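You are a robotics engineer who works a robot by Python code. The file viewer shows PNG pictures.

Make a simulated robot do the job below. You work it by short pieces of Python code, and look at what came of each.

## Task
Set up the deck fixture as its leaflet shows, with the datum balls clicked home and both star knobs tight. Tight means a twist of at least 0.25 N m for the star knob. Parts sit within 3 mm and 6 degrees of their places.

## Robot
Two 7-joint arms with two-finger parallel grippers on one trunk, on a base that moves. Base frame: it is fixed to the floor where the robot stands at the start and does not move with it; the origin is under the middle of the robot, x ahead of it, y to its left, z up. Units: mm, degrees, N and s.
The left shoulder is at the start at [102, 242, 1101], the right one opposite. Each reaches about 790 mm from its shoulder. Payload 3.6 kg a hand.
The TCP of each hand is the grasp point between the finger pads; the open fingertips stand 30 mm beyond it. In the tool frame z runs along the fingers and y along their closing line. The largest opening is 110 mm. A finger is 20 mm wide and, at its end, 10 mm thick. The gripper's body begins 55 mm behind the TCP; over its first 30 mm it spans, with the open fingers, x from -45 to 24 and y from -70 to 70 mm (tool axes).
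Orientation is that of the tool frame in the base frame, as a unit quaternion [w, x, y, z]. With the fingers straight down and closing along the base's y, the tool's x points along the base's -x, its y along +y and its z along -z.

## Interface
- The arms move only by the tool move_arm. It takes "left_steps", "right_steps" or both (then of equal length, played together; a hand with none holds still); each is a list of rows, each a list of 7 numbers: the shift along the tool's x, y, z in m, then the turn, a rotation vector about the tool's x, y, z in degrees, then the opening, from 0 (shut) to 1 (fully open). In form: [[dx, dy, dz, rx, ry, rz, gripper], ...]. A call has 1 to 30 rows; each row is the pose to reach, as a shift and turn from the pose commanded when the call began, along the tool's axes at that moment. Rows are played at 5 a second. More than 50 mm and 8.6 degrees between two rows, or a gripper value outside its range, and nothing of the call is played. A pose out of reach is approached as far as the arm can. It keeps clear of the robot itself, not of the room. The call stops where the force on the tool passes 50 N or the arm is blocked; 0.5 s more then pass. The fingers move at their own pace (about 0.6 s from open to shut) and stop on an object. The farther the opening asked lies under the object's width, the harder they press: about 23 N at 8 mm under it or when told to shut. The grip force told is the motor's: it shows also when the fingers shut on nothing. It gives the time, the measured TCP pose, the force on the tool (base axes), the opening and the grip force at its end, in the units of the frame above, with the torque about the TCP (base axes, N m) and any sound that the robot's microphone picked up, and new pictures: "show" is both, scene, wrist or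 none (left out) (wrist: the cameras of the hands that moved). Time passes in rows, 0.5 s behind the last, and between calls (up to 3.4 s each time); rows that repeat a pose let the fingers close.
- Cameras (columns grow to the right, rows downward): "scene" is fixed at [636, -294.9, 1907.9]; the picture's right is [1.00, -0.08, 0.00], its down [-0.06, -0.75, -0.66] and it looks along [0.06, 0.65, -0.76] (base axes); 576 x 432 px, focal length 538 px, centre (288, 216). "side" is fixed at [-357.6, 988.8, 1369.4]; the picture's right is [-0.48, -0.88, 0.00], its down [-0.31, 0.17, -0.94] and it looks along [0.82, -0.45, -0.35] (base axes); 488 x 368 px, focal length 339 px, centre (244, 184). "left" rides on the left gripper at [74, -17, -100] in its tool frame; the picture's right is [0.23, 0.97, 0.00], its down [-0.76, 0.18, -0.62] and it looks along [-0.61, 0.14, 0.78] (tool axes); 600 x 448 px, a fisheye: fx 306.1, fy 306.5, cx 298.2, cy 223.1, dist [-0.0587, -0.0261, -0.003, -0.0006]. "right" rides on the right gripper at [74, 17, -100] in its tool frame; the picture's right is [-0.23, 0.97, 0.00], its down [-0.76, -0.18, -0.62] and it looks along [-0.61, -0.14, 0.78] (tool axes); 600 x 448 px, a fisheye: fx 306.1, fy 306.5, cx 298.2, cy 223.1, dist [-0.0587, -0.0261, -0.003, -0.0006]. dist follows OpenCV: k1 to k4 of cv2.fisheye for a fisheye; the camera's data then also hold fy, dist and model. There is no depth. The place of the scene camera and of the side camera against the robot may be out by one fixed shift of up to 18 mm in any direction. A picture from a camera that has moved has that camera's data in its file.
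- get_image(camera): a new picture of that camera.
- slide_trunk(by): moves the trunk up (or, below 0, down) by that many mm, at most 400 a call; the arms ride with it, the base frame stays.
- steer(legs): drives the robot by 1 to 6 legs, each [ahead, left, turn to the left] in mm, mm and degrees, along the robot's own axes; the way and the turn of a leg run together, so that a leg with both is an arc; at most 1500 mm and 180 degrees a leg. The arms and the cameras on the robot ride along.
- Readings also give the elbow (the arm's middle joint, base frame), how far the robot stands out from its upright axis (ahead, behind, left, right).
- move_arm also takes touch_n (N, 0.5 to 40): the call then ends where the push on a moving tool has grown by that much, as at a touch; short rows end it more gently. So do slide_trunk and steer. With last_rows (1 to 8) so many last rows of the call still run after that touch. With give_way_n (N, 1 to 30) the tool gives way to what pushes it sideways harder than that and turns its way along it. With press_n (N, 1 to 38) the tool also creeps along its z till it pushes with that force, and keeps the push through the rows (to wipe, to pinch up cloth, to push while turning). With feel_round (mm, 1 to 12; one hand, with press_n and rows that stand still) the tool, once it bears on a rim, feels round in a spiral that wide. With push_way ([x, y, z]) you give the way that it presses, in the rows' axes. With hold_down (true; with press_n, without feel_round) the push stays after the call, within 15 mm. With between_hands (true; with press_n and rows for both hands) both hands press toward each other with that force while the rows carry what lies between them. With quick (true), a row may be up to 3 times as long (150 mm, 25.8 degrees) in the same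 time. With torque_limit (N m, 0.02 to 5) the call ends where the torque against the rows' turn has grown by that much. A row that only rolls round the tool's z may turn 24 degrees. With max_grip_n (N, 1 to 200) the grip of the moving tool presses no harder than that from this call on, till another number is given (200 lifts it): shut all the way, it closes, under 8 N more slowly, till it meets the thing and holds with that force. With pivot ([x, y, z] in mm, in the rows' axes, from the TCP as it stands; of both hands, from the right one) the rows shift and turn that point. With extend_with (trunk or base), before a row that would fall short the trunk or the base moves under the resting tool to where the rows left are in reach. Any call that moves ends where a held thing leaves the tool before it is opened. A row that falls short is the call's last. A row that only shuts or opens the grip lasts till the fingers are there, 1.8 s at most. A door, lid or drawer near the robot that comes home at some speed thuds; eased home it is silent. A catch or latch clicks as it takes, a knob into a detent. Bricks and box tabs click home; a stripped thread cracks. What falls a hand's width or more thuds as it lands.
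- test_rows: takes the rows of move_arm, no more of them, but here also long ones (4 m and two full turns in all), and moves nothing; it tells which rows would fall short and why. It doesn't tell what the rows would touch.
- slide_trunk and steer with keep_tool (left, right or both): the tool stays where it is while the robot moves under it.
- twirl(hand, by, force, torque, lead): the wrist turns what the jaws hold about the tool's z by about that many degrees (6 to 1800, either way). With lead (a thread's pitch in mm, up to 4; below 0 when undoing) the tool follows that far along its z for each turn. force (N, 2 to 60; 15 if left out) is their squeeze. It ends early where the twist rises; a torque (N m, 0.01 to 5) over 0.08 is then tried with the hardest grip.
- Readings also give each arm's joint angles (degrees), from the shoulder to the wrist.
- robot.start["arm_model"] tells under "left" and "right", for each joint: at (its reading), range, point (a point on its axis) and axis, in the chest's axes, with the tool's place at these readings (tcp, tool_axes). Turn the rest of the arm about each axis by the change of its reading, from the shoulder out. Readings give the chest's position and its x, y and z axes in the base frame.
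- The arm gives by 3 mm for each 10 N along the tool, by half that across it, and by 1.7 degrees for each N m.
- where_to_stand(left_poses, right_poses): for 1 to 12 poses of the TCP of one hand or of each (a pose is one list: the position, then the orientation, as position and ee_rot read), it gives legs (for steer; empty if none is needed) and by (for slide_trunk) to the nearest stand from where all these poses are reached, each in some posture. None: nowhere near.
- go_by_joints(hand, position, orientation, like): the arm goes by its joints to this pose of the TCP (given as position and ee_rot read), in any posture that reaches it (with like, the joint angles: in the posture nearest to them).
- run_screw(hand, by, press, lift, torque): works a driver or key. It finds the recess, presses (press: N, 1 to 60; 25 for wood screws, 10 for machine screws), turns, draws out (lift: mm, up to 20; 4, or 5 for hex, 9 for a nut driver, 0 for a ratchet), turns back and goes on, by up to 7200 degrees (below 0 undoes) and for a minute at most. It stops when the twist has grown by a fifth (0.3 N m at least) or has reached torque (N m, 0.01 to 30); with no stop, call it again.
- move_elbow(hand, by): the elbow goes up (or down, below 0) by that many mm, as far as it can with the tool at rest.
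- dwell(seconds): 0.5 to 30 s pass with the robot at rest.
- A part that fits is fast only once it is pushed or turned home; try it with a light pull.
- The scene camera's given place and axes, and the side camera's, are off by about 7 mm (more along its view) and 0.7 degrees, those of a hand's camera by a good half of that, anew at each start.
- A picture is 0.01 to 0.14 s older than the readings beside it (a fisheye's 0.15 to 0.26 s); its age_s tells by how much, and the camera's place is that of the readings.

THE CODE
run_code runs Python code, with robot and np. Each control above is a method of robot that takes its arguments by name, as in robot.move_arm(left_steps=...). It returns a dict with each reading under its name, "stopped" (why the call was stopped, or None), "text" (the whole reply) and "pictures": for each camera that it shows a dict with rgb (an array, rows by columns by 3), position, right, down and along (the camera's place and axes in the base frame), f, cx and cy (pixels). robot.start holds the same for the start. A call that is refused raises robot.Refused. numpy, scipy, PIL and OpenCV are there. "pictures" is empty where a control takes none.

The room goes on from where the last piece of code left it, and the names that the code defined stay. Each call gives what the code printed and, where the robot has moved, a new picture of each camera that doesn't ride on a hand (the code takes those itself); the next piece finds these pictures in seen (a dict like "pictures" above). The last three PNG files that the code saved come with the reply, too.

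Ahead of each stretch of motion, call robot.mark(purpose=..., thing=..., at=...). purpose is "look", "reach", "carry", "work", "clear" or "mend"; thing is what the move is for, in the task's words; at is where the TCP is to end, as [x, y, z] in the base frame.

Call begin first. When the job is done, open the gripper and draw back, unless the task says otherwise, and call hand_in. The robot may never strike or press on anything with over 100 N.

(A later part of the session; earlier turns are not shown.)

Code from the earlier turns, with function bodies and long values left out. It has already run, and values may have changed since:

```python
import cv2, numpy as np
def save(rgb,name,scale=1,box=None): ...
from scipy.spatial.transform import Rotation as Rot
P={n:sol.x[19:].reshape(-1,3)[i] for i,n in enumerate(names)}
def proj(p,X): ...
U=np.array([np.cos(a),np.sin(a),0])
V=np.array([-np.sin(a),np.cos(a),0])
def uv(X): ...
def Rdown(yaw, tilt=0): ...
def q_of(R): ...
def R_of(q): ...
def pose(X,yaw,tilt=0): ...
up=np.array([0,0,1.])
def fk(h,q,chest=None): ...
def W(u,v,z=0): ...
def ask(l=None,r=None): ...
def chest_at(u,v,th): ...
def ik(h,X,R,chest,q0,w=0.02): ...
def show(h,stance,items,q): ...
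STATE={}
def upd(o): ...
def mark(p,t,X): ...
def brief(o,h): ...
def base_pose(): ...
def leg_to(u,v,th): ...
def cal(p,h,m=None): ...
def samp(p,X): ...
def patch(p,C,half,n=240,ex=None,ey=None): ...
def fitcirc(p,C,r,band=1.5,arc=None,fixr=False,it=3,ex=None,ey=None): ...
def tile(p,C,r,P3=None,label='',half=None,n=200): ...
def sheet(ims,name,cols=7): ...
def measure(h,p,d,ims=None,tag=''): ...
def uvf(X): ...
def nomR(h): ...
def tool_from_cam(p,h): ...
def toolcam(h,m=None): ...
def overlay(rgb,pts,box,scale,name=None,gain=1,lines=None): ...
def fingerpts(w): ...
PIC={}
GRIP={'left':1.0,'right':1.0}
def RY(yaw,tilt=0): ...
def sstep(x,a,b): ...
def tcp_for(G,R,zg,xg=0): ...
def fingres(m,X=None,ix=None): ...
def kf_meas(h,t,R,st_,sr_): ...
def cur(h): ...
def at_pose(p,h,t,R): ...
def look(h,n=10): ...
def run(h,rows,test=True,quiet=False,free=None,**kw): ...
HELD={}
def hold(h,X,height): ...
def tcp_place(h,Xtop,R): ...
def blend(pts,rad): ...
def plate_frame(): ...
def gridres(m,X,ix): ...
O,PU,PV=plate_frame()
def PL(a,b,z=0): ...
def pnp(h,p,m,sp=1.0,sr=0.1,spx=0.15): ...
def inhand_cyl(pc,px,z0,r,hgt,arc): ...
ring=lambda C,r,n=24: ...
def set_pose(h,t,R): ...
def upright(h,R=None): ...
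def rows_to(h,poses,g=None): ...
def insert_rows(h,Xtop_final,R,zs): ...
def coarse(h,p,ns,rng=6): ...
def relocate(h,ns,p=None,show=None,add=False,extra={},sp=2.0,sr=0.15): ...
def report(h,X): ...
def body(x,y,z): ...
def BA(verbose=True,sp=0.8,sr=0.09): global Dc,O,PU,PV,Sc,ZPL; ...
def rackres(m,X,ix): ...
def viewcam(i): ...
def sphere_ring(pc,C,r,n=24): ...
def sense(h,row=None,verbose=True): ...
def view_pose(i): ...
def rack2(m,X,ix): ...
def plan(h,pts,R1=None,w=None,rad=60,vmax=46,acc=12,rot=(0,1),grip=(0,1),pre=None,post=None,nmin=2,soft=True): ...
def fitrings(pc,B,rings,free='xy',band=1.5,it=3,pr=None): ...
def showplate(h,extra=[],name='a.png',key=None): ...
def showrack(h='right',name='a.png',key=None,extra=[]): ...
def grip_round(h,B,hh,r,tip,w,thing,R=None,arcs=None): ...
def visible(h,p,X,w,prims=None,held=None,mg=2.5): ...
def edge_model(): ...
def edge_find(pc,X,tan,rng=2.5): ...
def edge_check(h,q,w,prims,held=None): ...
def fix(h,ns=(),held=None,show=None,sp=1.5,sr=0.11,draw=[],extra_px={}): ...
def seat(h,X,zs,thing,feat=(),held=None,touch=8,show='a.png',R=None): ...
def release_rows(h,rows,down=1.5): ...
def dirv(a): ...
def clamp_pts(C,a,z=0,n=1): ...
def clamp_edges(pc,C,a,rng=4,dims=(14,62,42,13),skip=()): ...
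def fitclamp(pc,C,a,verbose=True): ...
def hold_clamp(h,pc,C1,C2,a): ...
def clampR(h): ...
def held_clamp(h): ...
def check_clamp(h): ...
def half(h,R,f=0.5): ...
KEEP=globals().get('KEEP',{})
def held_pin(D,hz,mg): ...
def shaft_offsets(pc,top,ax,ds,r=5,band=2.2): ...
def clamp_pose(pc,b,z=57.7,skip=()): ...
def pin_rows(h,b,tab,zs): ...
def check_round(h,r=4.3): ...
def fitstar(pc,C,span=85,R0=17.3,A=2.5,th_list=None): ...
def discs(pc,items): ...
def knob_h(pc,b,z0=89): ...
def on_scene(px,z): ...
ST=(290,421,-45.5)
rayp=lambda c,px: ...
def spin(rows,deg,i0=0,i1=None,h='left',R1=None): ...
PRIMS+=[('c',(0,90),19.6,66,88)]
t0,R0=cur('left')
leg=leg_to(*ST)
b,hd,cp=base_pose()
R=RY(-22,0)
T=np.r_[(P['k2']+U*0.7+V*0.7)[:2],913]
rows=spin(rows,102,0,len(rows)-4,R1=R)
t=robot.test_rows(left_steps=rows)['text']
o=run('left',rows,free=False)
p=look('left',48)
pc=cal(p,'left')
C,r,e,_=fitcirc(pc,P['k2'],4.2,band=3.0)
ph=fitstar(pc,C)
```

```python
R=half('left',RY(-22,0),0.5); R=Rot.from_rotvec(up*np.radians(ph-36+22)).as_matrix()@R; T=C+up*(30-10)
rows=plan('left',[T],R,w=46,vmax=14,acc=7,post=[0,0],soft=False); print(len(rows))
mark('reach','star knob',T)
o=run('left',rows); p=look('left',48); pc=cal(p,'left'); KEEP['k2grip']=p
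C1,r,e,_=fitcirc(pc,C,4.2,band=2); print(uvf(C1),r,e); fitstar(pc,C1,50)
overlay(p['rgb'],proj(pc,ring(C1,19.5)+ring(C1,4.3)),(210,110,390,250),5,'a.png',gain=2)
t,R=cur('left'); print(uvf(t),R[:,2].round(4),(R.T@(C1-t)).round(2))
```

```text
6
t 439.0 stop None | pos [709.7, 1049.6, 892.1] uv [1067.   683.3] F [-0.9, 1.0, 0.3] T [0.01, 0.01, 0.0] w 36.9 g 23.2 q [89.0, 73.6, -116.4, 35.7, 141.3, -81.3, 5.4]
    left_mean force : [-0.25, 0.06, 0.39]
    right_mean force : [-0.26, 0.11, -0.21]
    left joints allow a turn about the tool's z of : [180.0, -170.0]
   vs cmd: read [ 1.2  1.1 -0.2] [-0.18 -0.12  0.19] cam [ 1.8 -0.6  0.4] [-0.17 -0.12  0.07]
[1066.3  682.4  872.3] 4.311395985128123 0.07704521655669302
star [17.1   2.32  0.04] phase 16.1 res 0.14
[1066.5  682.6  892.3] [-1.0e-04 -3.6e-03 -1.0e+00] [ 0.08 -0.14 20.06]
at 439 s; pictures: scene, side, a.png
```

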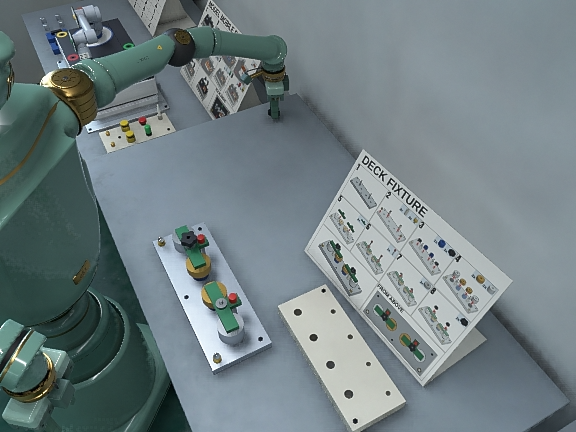

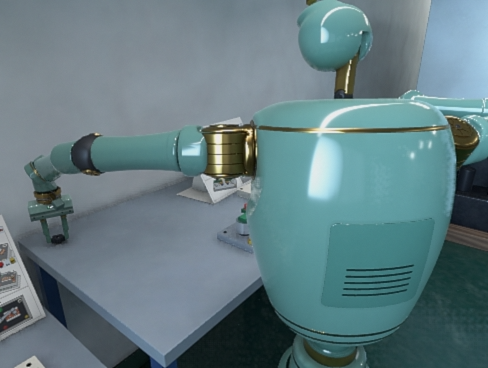

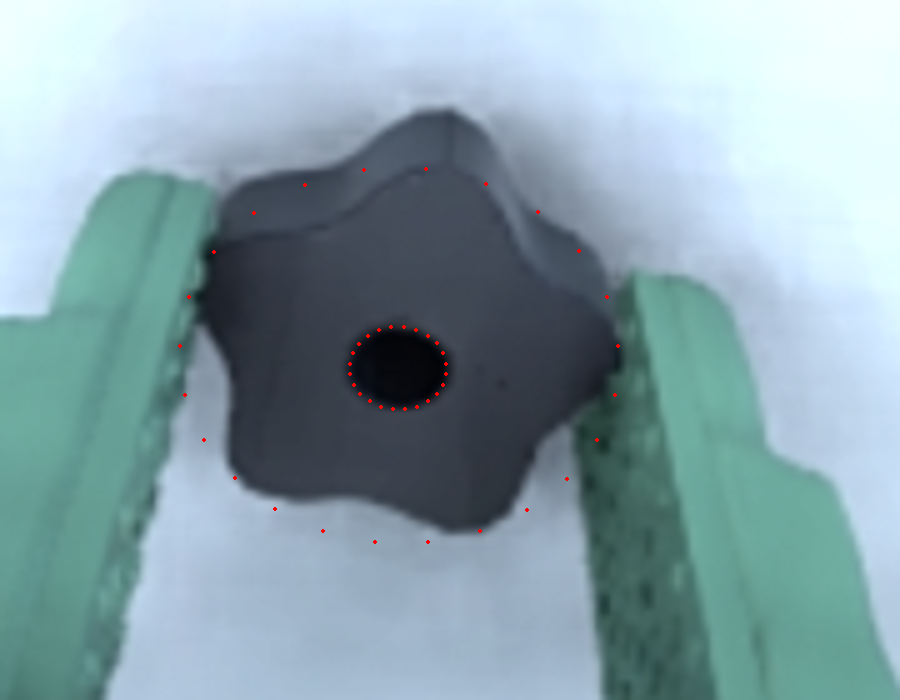

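```python
hold('left',C1,22)
t0,R0=cur('left'); R=upright('left',RY(-15,0)); X=PL(0,-90,74.5+5+22); T=tcp_place('left',X,R); print(uvf(T))
rows=plan('left',[t0+up*125,T+up*32,T],R,rad=[(100,140),(70,25)],rot=(.2,.9)); print(len(rows))
mark('carry','star knob',T)
o=run('left',rows); p=look('left',40); KEEP['kRhover']=p
check_round('left')
pcf=fix('left',('boF',),held=(19.5,-22,0),show='a.png')
X=PL(0,-90,88); report('left',X); clamp_pose(pcf,-90,skip=('tend','t1','t2'))
print('washer seat'); q=cal(KEEP['wRseat'],'left'); clamp_pose(q,-90,skip=('tend','t1','t2'))
```

```text
held top in tool [ 0.08 -0.14 20.06]
[635.6  84.8 993.1]
27
t 444.5 stop None | pos [550.6, 326.5, 990.8] uv [634.8  82.1] F [0.3, 0.4, -0.2] T [-0.02, 0.0, 0.04] w 36.9 g 22.9 q [107.2, 9.8, -107.9, 86.1, 127.3, -89.1, 129.9]
    left joints allow a turn about the tool's z of : [340.0, -70.0]
   vs cmd: read [ 0.4 -2.8 -2.3] [ 0.33 -0.09  0.19] cam [ 0.4 -2.5 -3.2] [ 0.19 -0.03  0.23]
hole shift [0.11 0.05 0.  ] 4.38 0.11
fix shift [ 1.13  0.71 -0.34  0.01 -0.06 -0.01] sd [0.34 0.24 0.2 ] {'F': (65, -0.08), 'B': (26, 0.08), 'L': (3, 0.11), 'R': (23, 0.0)} {'boF': 0.01}
axis [-0.002  -0.0041  1.    ] bottom [  0.8  -2.  -11.3] top [ 0.7 -2.1 10.7]
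   back 27 median -14.42 slope deg 0.14 rms 0.13
   f1 5 median 13.25 slope deg -0.48 rms 0.63
   f2 10 median 13.53 slope deg -0.15 rms 0.12
   e1 8 median -61.9 slope deg 0.08 rms 0.06
   e2 8 median 62.1 slope deg 1.75 rms 0.29
washer seat
   back 24 median -14.58 slope deg 0.14 rms 0.23
   f1 5 median 12.93 slope deg -2.94 rms 0.81
   f2 9 median 13.4 slope deg -0.44 rms 0.66
   e1 8 median -61.88 slope deg -0.6 rms 0.19
   e2 8 median 61.97 slope deg -0.33 rms 0.06
at 445 s; pictures: scene, side, a.png
```

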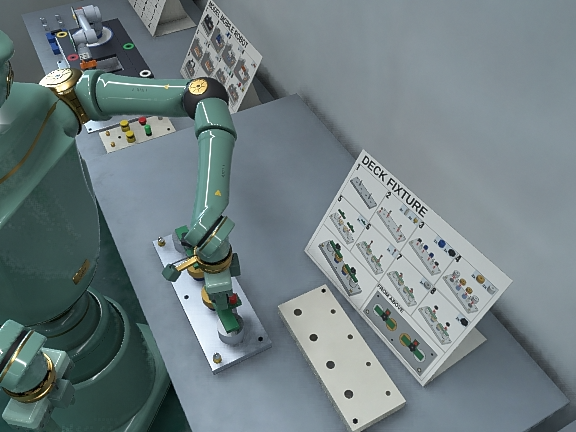

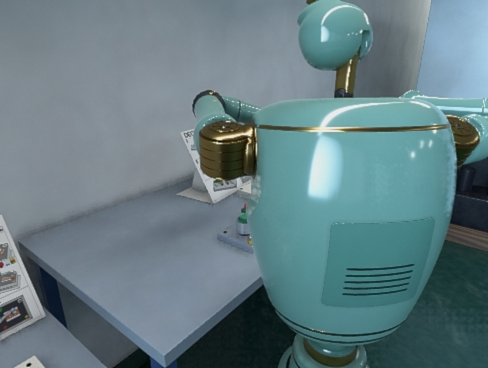

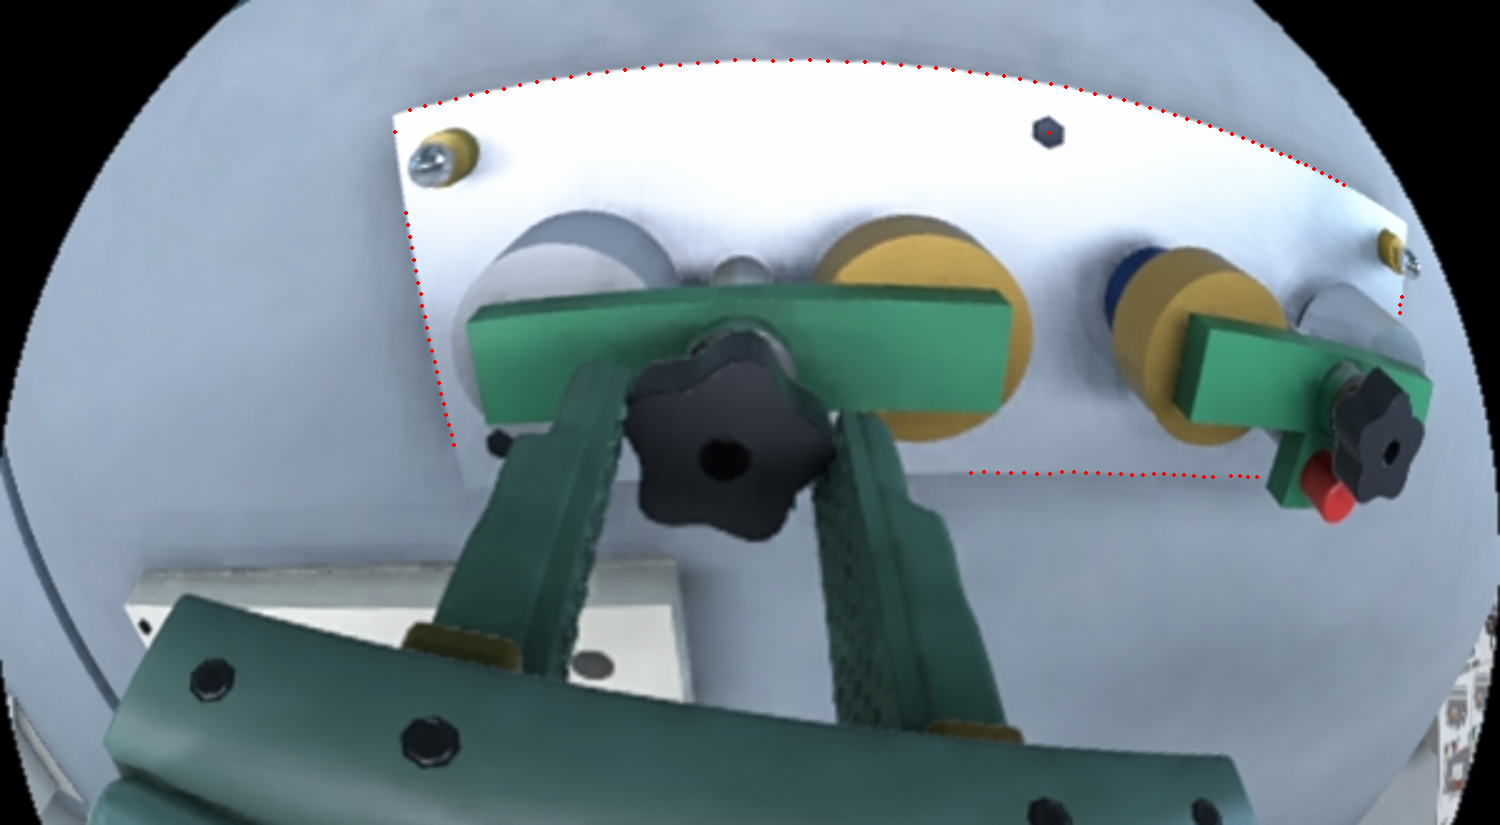

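```python
R=half('left',upright('left'),0.4)
rows,T=insert_rows('left',X,R,[10.7,10,9,7.8,6.5,5,3.5,2,0.5,-1])
mark('carry','star knob',T+up*5)
o=run('left',rows,touch_n=5)
p=look('left',32); check_round('left'); pcf=fix('left',('boF',),held=(19.5,-22,0)); top,bot=report('left',X); KEEP['kRtouch']=PIC['left_fix']
Y=knob_h(pcf,-90,93); t,R=cur('left'); print('tcp',uvf(t-PL(0,-90,0)),R[:,2].round(4))
overlay(p['rgb'],proj(pcf,ring(top,4.3)+ring(PL(0,-90,66),12)),(170,60,430,260),4,'a.png',gain=1.4)
```

```text
t 446.7 stop stopped in row 8 (left hand): the force on the tool changed by as much as was asked; the commanded pose now lies on the row's line, as far along as the tool got | pos [548.9, 329.8, 984.7] uv [634.6  85.8] F [2.0, 0.7, -1.5] T [-0.08, -0.05, 0.0] w 36.9 g 22.9 q [106.9, 10.2, -108.2, 86.9, 126.4, -88.4, 130.2]
    left joints allow a turn about the tool's z of : [340.0, -70.0]
    stopped in row 8 (left hand) : the force on the tool changed by as much as was asked; the commanded pose now lies on the row's line, as far along as the tool got
hole shift [ 0.06 -0.12  0.  ] 4.5 0.13
fix shift [ 0.6  -0.27 -0.14 -0.1  -0.08  0.03] sd [0.35 0.27 0.2 ] {'F': (65, -0.05), 'B': (15, 0.05), 'L': (3, 0.02), 'R': (23, -0.0)} {'boF': 0.08}
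axis [-0.004  -0.0029  1.    ] bottom [ -0.2   0.1 -16.3] top [-0.3  0.1  5.7]
knob top 93.45 side offset 0.03 r 4.49 0.15
tcp [ -0.2   0.2 113.8] [ 4.2e-03 -7.0e-04 -1.0e+00]
at 447 s; pictures: scene, side, a.png
```

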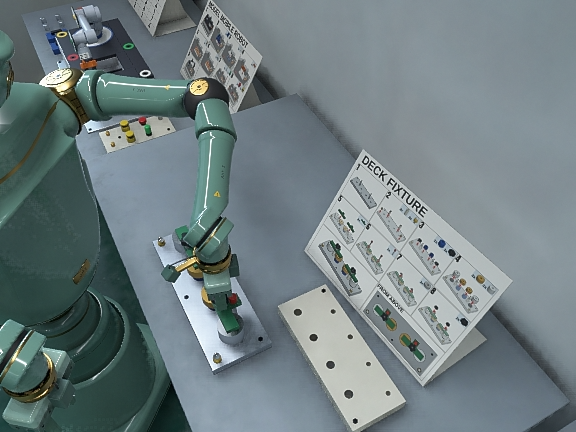

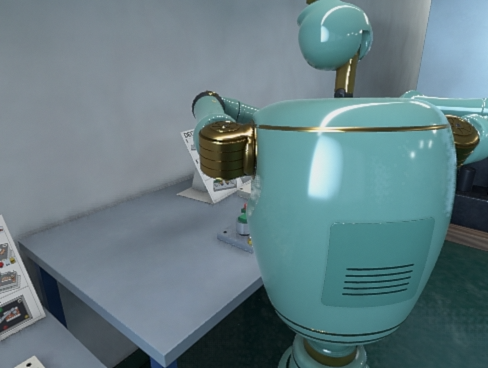

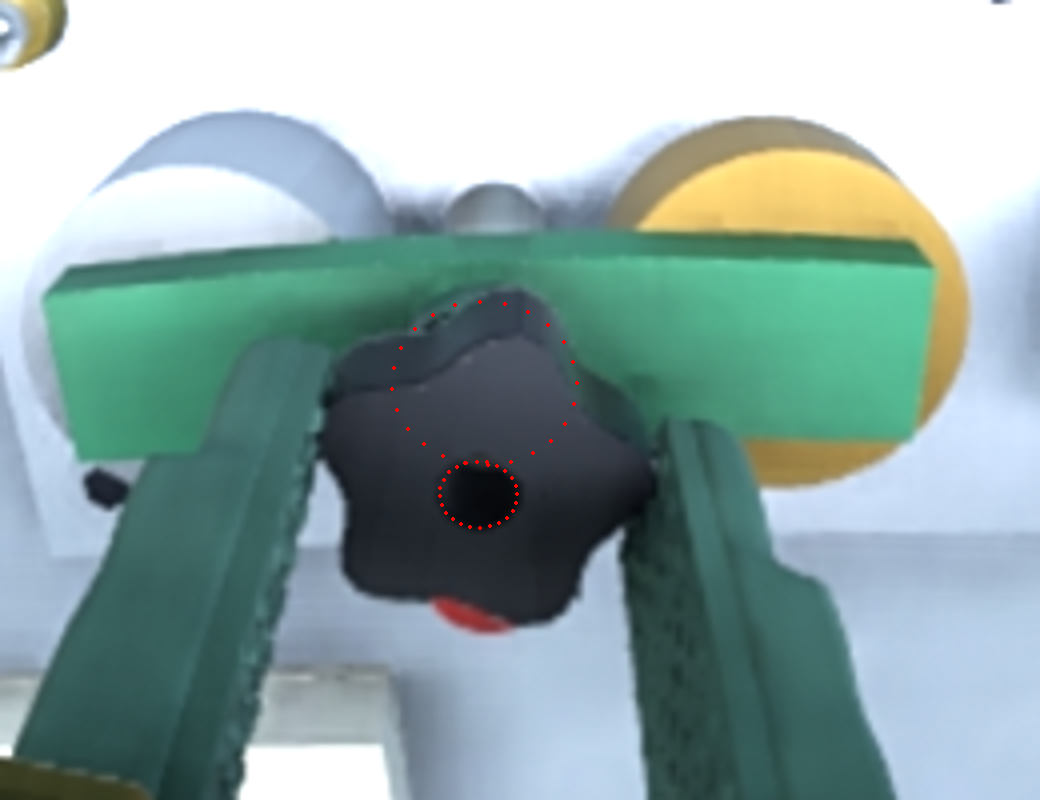

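```python
def do_twirl(by,dz):
    t0,R0=cur('left'); mark('work','star knob',t0-up*dz)
    o=upd(robot.twirl(hand='left',by=by,force=15,torque=0.45,lead=1.25))
    print({k:v for k,v in o.items() if k not in('text','pictures') and not k.startswith(('right','chest','trunk','stands','robot'))})
    sense('left'); GRIP['left']=o['left_width']/110
    t,R=cur('left'); print(uvf(t-t0),'yaw',np.degrees(np.arctan2(-R[:,0]@V,-R[:,0]@U)))
    p=look('left',32); pc=cal(p,'left')
    overlay(p['rgb'],proj(pc,ring(PL(0,-90,88),4.3)),(0,0,600,330),2.5,'a.png',gain=1.2); return o
o=do_twirl(1800,5.5)
```

```text
{'stopped': None, 'time': 506.2, 'left_position': [548.6, 329.9, 982.1], 'left_ee_rot': [0.003, -0.487, 0.873, 0.005], 'left_wrist_force': [0.7, 0.2, 0.1], 'left_mean force': [0.11, -0.6, -0.51], 'left_wrist_torque': [0.02, 0.02, -0.04], 'left_width': 57.0, 'left_gripper_force': 0.1, 'left_joint angles': [79.8, 10.0, -72.8, 86.1, 117.9, -129.1, -161.9], 'left_elbow': [537.2, 613.9, 1116.6], 'fingers rolled': 1210.0, 'strokes': 7}
[-0.   0.8 -3.2] yaw 35.01355156332476
at 506 s; pictures: scene, side, a.png
```

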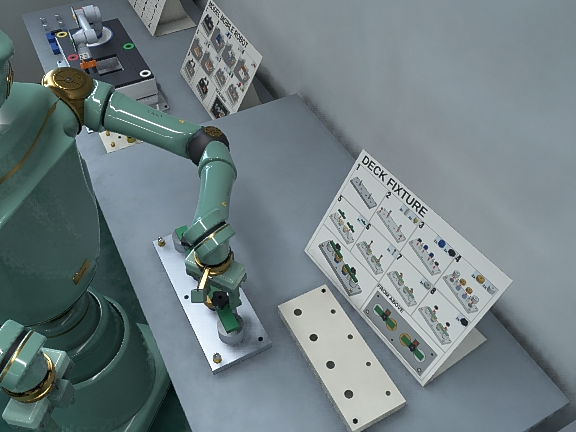

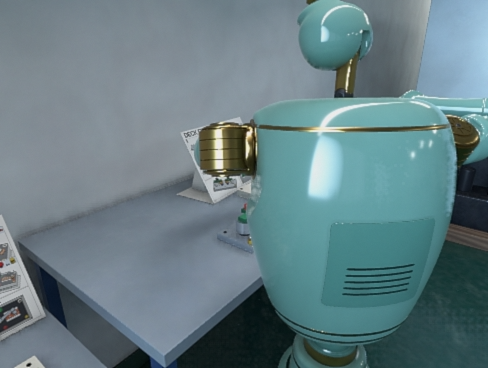

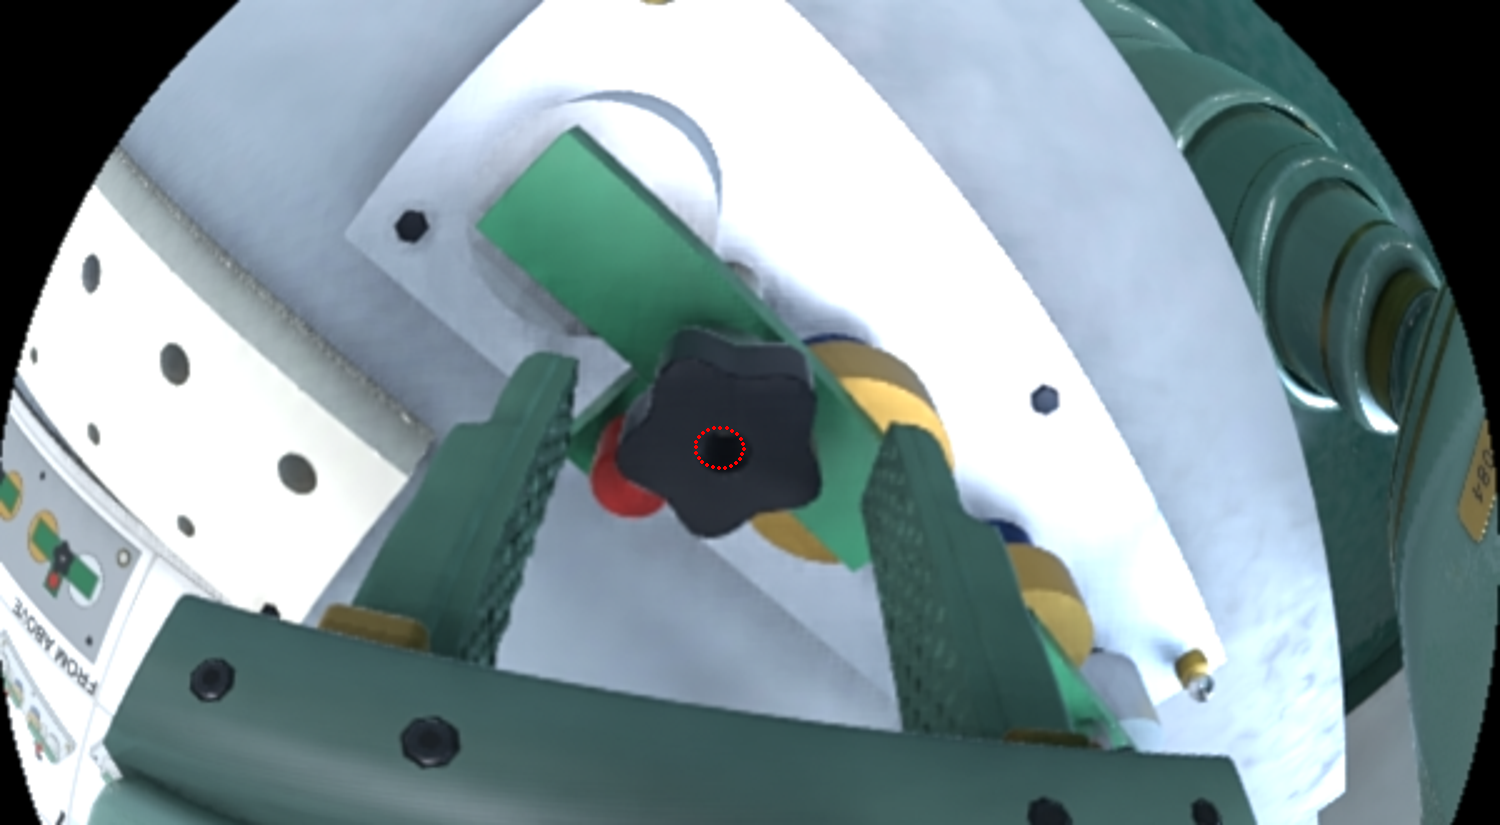

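```python
HELD['left']=dict(top=np.array([0,0,20.]),ax=np.array([0,0,-1.]),hgt=22)
pcf=fix('left',('boBR','boF'),held=(19.5,-22,0)); KEEP['kR1']=PIC['left_fix']
Y=knob_h(pcf,-90); t,R=cur('left'); print('tcp',uvf(t-PL(0,-90,0)),R[:,2].round(4)); fitstar(pcf,Y,50)
zk=Y[2]-O[2]; tip=t[2]-O[2]-30; print(zk,tip)
assert 87<zk<91 and tip>78
o=do_twirl(900,1.2)
```

```text
fix shift [ 0.93 -0.42 -0.5  -0.05  0.06 -0.01] sd [0.39 0.28 0.28] {'F': (64, 0.08), 'B': (22, -0.07), 'R': (21, 0.07)} {'boBR': 0.03, 'boF': 0.41}
knob top 88.95 side offset 0.25 r 4.32 0.21
tcp [  0.4   0.3 110.1] [-0.0011  0.0127 -0.9999]
star [17.21  2.3   0.09] phase 34.9 res 0.2
88.94899674678504 80.13493110871525
{'stopped': 'the twist at the wrist rose to the torque asked for', 'time': 582.1, 'left_position': [522.8, 333.6, 981.6], 'left_ee_rot': [0.014, 0.994, -0.105, -0.008], 'left_wrist_force': [0.0, 0.2, -0.7], 'left_mean force': [-0.17, -0.53, -0.02], 'left_wrist_torque': [-0.02, -0.03, -0.01], 'left_width': 109.9, 'left_gripper_force': 0.0, 'left_joint angles': [93.1, 13.9, -90.9, 93.1, 119.3, -104.6, -58.0], 'left_elbow': [556.0, 625.1, 1182.5], 'fingers rolled': 538.0, 'strokes': 7}
[-24.1  14.3  -0. ] yaw 144.56025818841704
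at 582 s; pictures: scene, side, a.png
```

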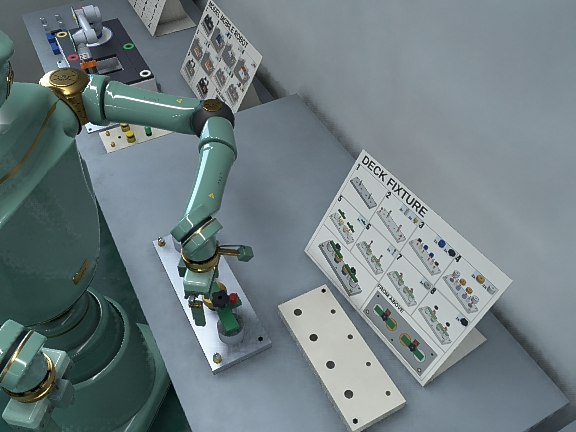

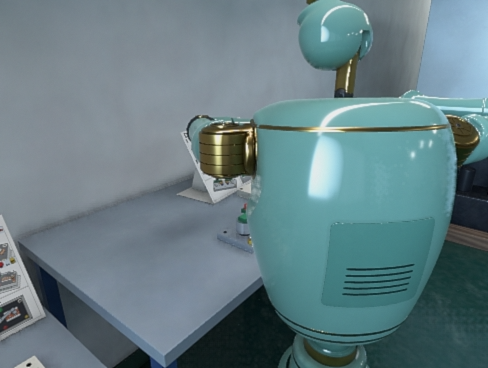

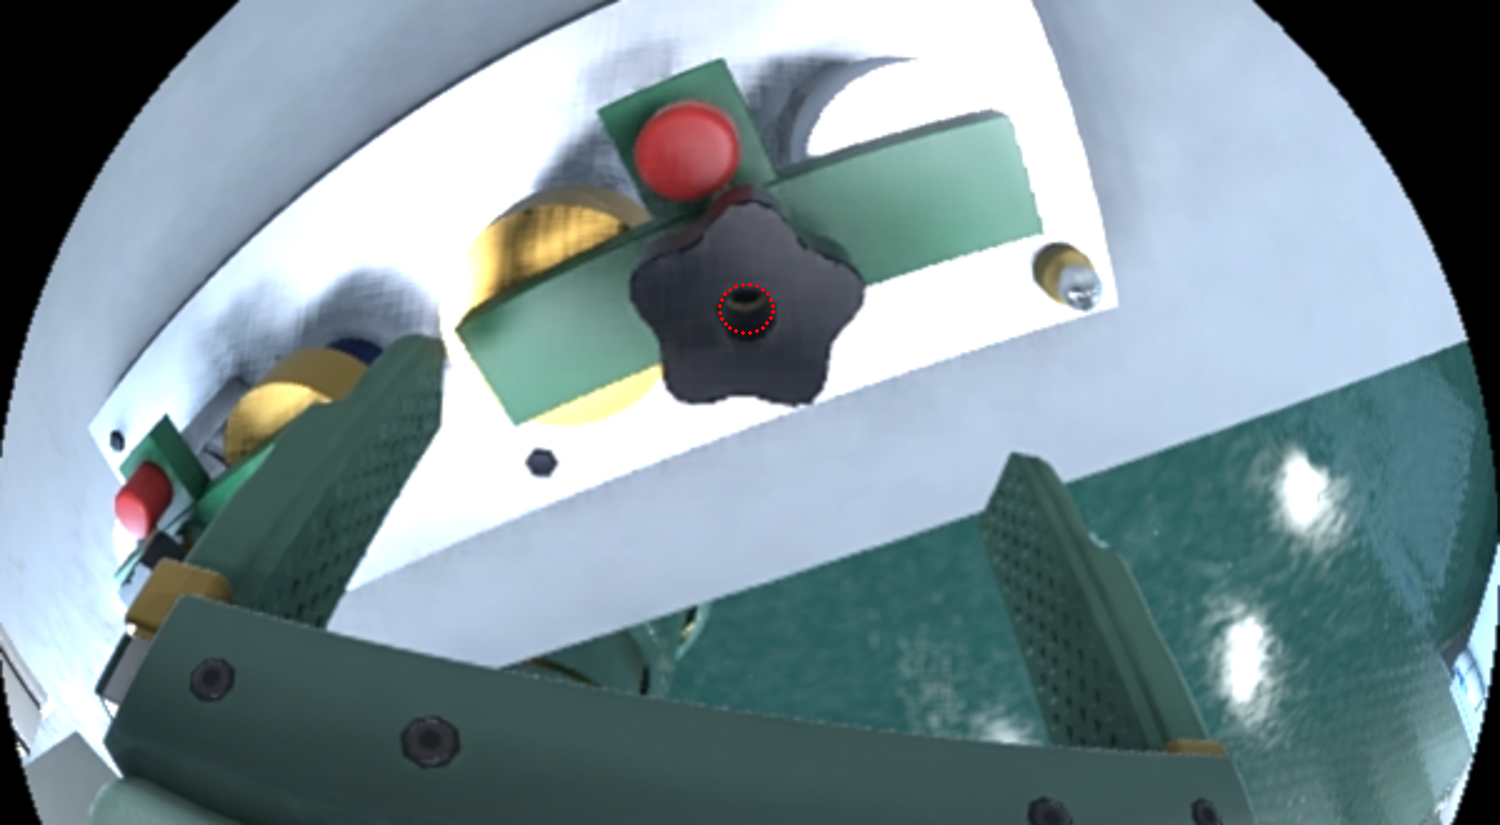

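```python
print(o['text'])
p=look('left',48)
HELD['left']=dict(top=cur('left')[1].T@(PL(0,-90,88)-cur('left')[0]),ax=cur('left')[1].T@up,hgt=22)
pcf=fix('left',('boF','boBL'),held=(19.5,-22,0),show='a.png',sp=2.5); KEEP['kR2']=PIC['left_fix']
Y=knob_h(pcf,-90,88); t,R=cur('left'); print('tcp',uvf(t-PL(0,-90,0)),R[:,2].round(4)); ph=fitstar(pcf,Y,70)
clamp_pose(pcf,-90)
B,dr,e=fitrings(pcf,PL(28,-90,73.6),[(0,8.2,-180,180)],'xyz',band=2); print('pin top',uvf(B-PL(28,-90,0)),e)
B,dr,e=fitrings(pcf,PL(28,-90,73.6),[(0,8.2,-180,180)],'xyr',band=2); print('pin top',uvf(B-PL(28,-90,0)),dr,e)
save(np.clip(p['rgb']*1.3,0,255),'b.png',6,(220,10,400,180))
```

```text
time: 582.1
left_position: [522.8, 333.6, 981.6]
left_ee_rot: [0.014, 0.994, -0.105, -0.008]
left_wrist_force: [0.0, 0.2, -0.7]
left_mean force: [-0.17, -0.53, -0.02]
left_wrist_torque: [-0.02, -0.03, -0.01]
left_width: 109.9
left_gripper_force: 0.0
left_joint angles: [93.1, 13.9, -90.9, 93.1, 119.3, -104.6, -58.0]
left_elbow: [556.0, 625.1, 1182.5]
right_position: [297.2, 76.8, 1059.2]
right_ee_rot: [0.002, 0.132, 0.991, 0.0]
right_wrist_force: [0.7, 1.0, -0.6]
right_mean force: [0.07, 0.04, -0.01]
right_wrist_torque: [-0.01, -0.05, 0.0]
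right_width: 39.6
right_gripper_force: 0.0
right_joint angles: [127.0, 76.9, -112.6, 133.9, 134.3, -109.7, 84.4]
right_elbow: [42.9, -58.9, 1243.0]
trunk travel left (down, up): [-322.0, 441.0]
robot x, y, heading: [99.9, 499.3, -21.9]
stands out: [554.0, 314.0, 343.0, 608.0]
chest position: [141.0, 483.6, 1207.8]
chest axes: [[0.9197, -0.3709, -0.129], [0.3741, 0.9274, 0.0002], [0.1195, -0.0484, 0.9916]]
fingers rolled: 538.0
strokes: 7
stopped: the twist at the wrist rose to the torque asked for
fix shift [ 1.41 -0.12 -0.35  0.06  0.18 -0.  ] sd [0.65 0.33 0.24] {'F': (43, -0.14), 'B': (52, 0.07), 'L': (5, 0.0), 'R': (20, -0.04)} {'boF': 0.21, 'boBL': 0.28}
knob top 86.84 side offset 0.21 r 4.9 0.08
tcp [-22.4  14.  109.8] [-0.0223 -0.0273 -0.9994]
star [17.56  2.26  0.04] phase -24.2 res 0.07
   back 19 median -14.35 slope deg 0.17 rms 0.06
   f1 10 median 15.08 slope deg 0.2 rms 0.05
   f2 8 median 13.14 slope deg 2.01 rms 0.42
   e1 8 median -61.83 slope deg 0.01 rms 0.09
   e2 8 median 61.31 slope deg -0.46 rms 0.07
   tend 8 median 41.36 slope deg 0.07 rms 0.04
   t1 8 median -13.19 slope deg -1.97 rms 0.15
   t2 8 median 12.37 slope deg -0.35 rms 0.08
pin top [ 1.  -1.9 82.9] 0.276
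pin top [-0.1 -0.9 73.6] 0.53 0.272
at 582 s; pictures: a.png, b.png
```

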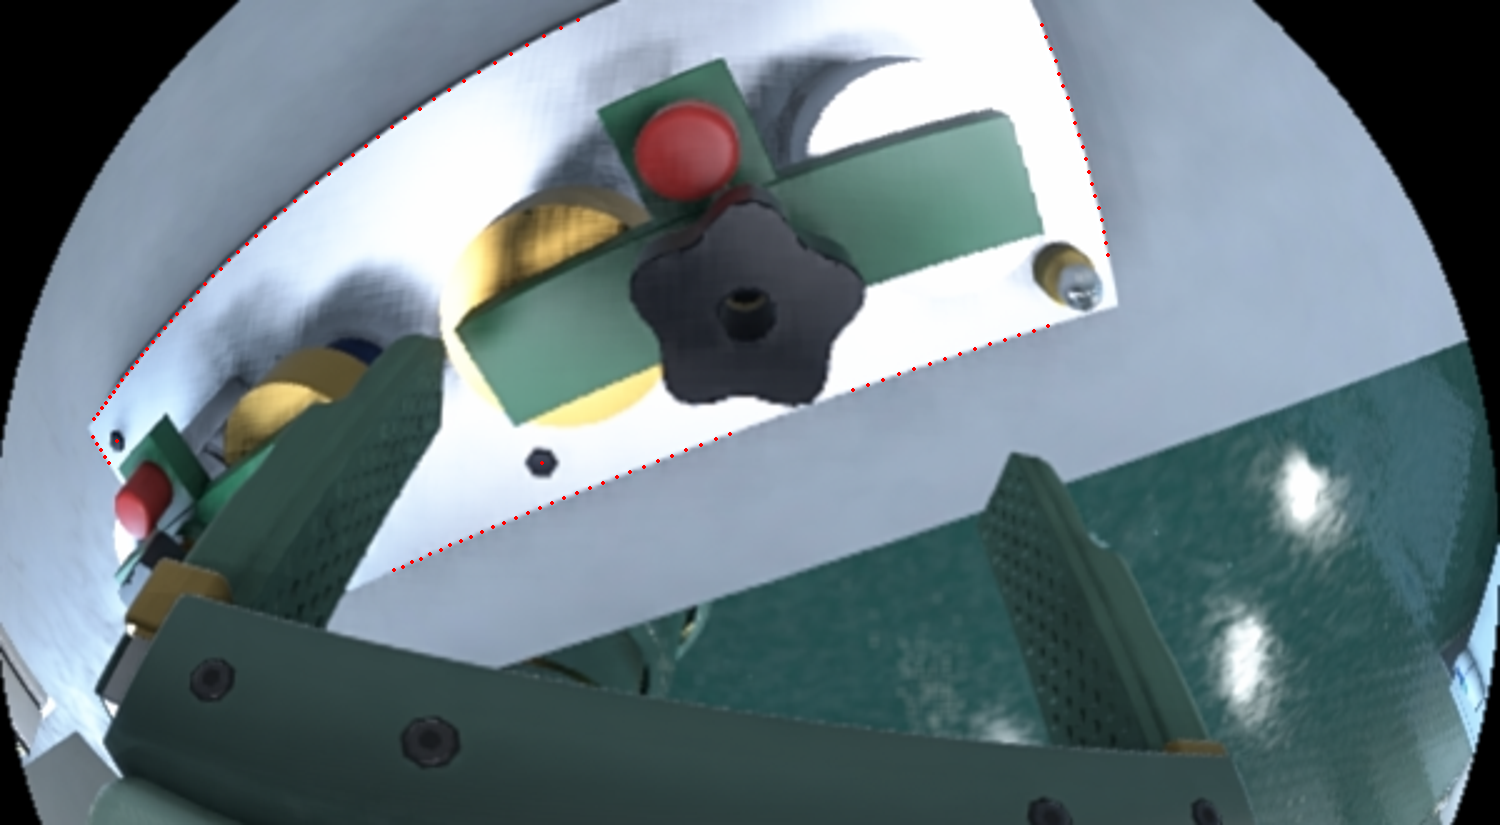

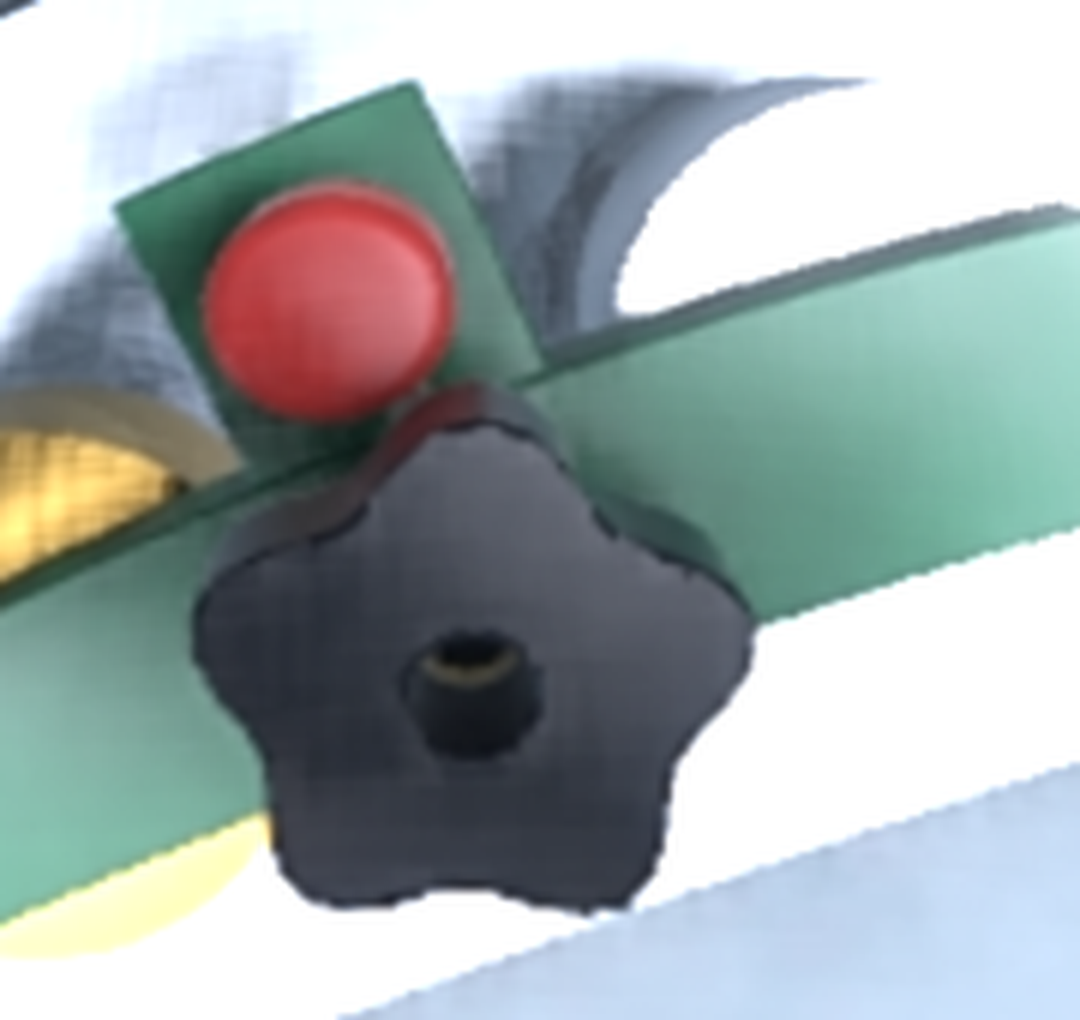

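```python
yaw=ph-90+252; R=RY(yaw,0); T=PL(0,-90,108.6)+dirv(ph+72)*1.5; print(yaw,uvf(T-cur('left')[0]))
rows=plan('left',[T],R,w=50,vmax=10,acc=5,grip=(0.1,1),post=[50,0,0],soft=False); print(len(rows),[round(r[6]*110) for r in rows])
mark('mend','star knob',T)
o=run('left',rows,free=False)
p=look('left',40)
HELD['left']=dict(top=cur('left')[1].T@(PL(0,-90,88)-cur('left')[0]),ax=cur('left')[1].T@up,hgt=22)
pcf=fix('left',('boF',),held=(19.5,-22,0),show='a.png'); KEEP['kR3']=PIC['left_fix']
Y=knob_h(pcf,-90,88); t,R=cur('left'); print('tcp',uvf(t-PL(0,-90,0)),R[:,2].round(4)); ph3=fitstar(pcf,Y,45)
```

```text
137.81760562631615 [ 23.4 -12.8  -1.2]
8 [110, 100, 69, 51, 50, 50, 0, 0]
t 584.1 stop None | pos [550.1, 331.9, 980.6] uv [636.5  87.2] F [2.0, 4.7, 0.4] T [0.06, 0.14, 0.07] w 35.1 g 23.2 q [92.4, 12.5, -90.0, 86.8, 119.6, -107.7, -68.2]
    left_mean force : [0.18, 1.96, -0.1]
    right_mean force : [-0.2, 0.01, -0.06]
    left joints allow a turn about the tool's z of : [130.0, -280.0]
fix shift [ 0.23 -0.62 -0.61  0.03  0.02  0.02] sd [0.25 0.3  0.31] {'F': (15, 0.0), 'B': (62, -0.0), 'R': (27, 0.0)} {'boF': 3.51}
knob top 88.15 side offset 0.19 r 4.77 0.13
tcp [  0.8   2.  108.7] [ 8.e-04  5.e-04 -1.e+00]
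star [17.5   2.25  0.05] phase -24.3 res 0.1
at 584 s; pictures: scene, side, a.png
```

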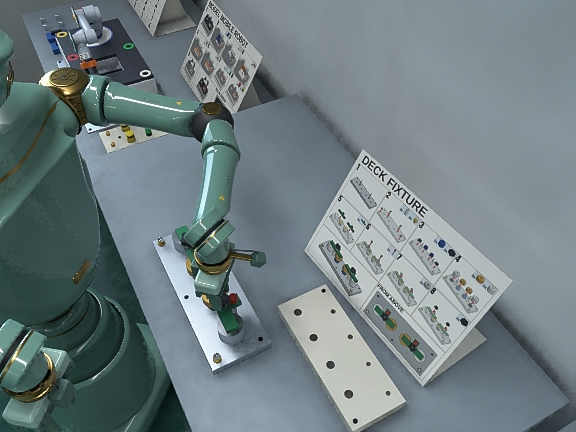

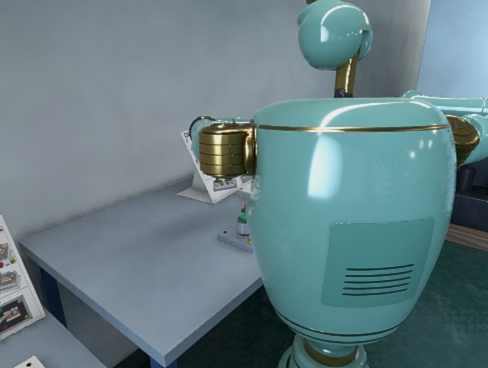

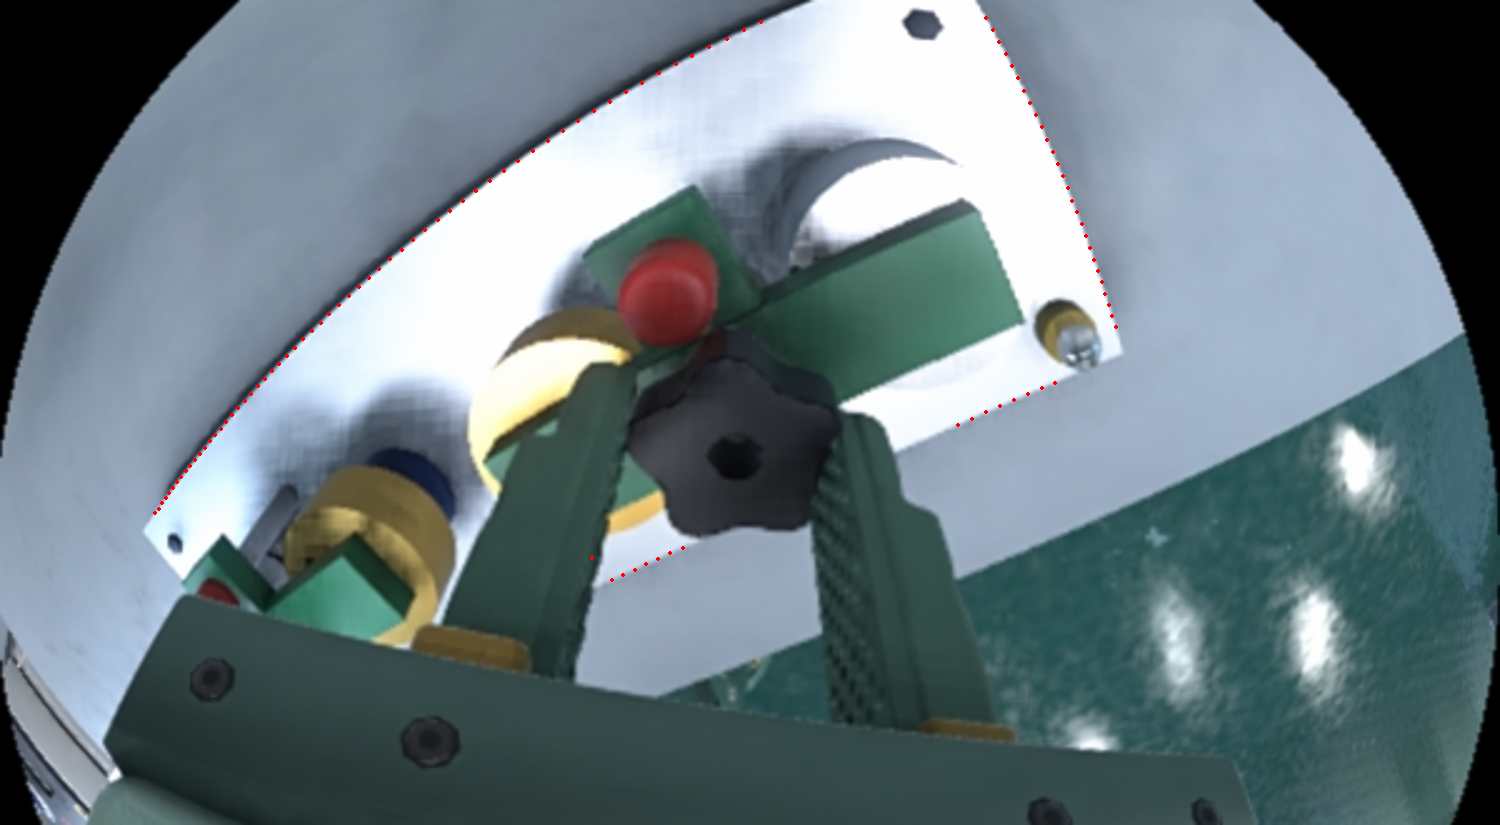

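```python
t0,R0=cur('left'); pv=R0.T@(PL(0,-90,88)-t0); print(pv.round(2))
rows=[[0,0,0,0,0,0.6*(i+1),0] for i in range(30)]
mark('work','star knob',t0)
o=run('left',rows,free=False,torque_limit=0.35,pivot=[float(pv[0]),float(pv[1]),0.0])
print(o['text'][-400:])
p=look('left',40)
HELD['left']=dict(top=cur('left')[1].T@(PL(0,-90,88)-cur('left')[0]),ax=cur('left')[1].T@up,hgt=22)
pcf=fix('left',(),held=(19.5,-22,0),show='a.png'); KEEP['kR4']=PIC['left_fix']
Y=knob_h(pcf,-90,88); t,R=cur('left'); print('tcp',uvf(t-PL(0,-90,0)),R[:,2].round(4),'yaw',np.degrees(np.arctan2(-R[:,0]@V,-R[:,0]@U))); ph4=fitstar(pcf,Y,45)
```

```text
[ 0.68  2.02 20.66]
t 585.3 stop stopped in row 4 (left hand): the torque grew by the amount asked; the commanded pose is now the measured one | pos [550.3, 331.8, 980.6] uv [636.7  87.1] F [1.7, 0.5, 0.9] T [0.01, 0.01, 0.03] w 35.1 g 23.0 q [92.4, 12.6, -89.9, 86.9, 119.6, -107.9, -68.8]
    left joints allow a turn about the tool's z of : [130.0, -280.0]
    stopped in row 4 (left hand) : the torque grew by the amount asked; the commanded pose is now the measured one
the tool's z of: [130.0, -280.0]
trunk travel left (down, up): [-322.0, 441.0]
robot x, y, heading: [99.9, 499.3, -21.9]
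stands out: [582.0, 314.0, 339.0, 608.0]
chest position: [141.4, 483.6, 1207.7]
chest axes: [[0.9196, -0.371, -0.1292], [0.3741, 0.9274, 0.0], [0.1199, -0.0484, 0.9916]]
stopped in row 4 (left hand): the torque grew by the amount asked; the commanded pose is now the measured one
fix shift [ 0.92 -0.1  -0.65  0.06  0.01  0.06] sd [0.25 0.35 0.3 ] {'F': (14, -0.01), 'B': (62, 0.0), 'R': (27, 0.0)} {}
knob top 87.63 side offset 0.1 r 4.79 0.08
tcp [  1.1   1.6 108.6] [-3.0e-04  2.5e-03 -1.0e+00] yaw 137.07346453975745
star [17.68  2.26 -0.02] phase -23.9 res 0.1
at 585 s; pictures: scene, side, a.png
```

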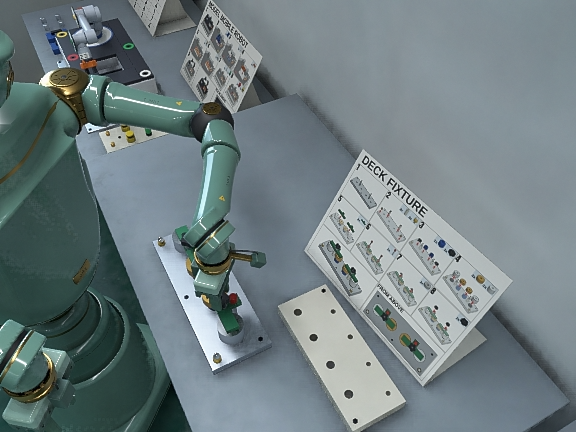

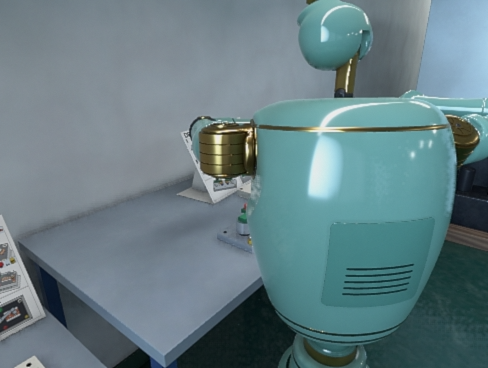

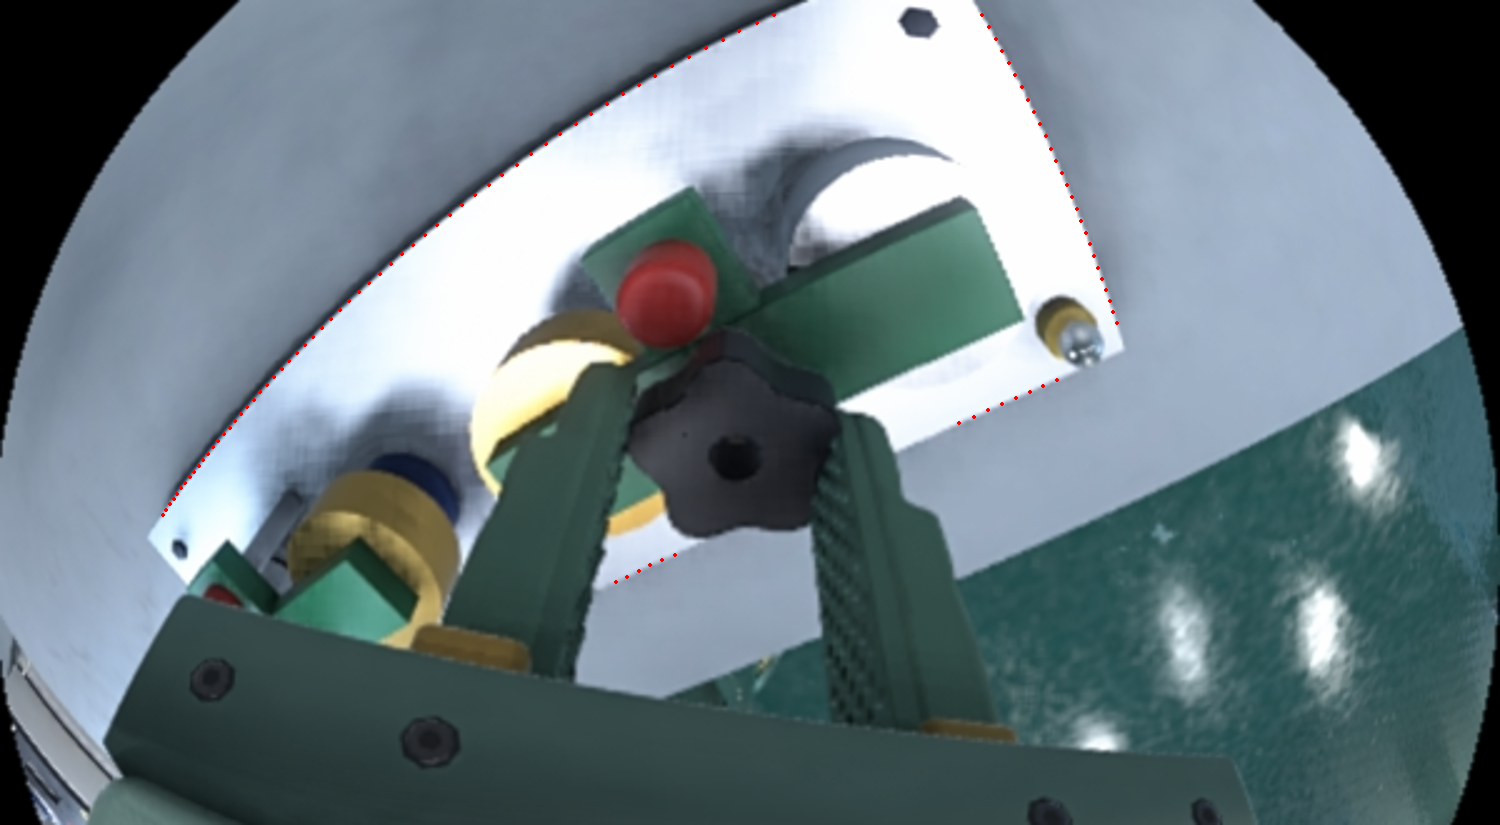

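```python
PRIMS+=[('c',(0,-90),19.6,66,88)]
t0,R0=cur('left'); T=W(745,390,1085); R=RY(137+62,0)
rows=plan('left',[t0+up*85,T],None,w=80,pre=[56],rad=[(50,90)],vmax=40,grip=(.25,.9),soft=True); print(len(rows))
rows=spin(rows,62,3,len(rows)-3,R1=R)
mark('clear','star knob',T)
o=run('left',rows,free=False)
p=look('left',48); KEEP['final']=p
save(np.clip(p['rgb']*1.1,0,255),'a.png',2.2)
acc=np.mean([robot.get_image(camera='scene')['pictures']['scene']['rgb'].astype(float) for i in range(24)],0)
save(np.clip(acc*1.15,0,255),'b.png',7,(140,210,290,385))
```

```text
19
turn [ -0.2  -0.  -61.9] max step 5.6
t 589.4 stop None | pos [529.6, 652.1, 1083.9] uv [744.3 389.4] F [-0.2, 0.2, 0.3] T [0.0, 0.0, 0.02] w 79.4 g 0.1 q [119.8, 74.4, -99.3, 133.9, 141.5, -116.3, -17.4]
    left joints allow a turn about the tool's z of : [160.0, -200.0]
at 589 s; pictures: scene, side, a.png, b.png
```

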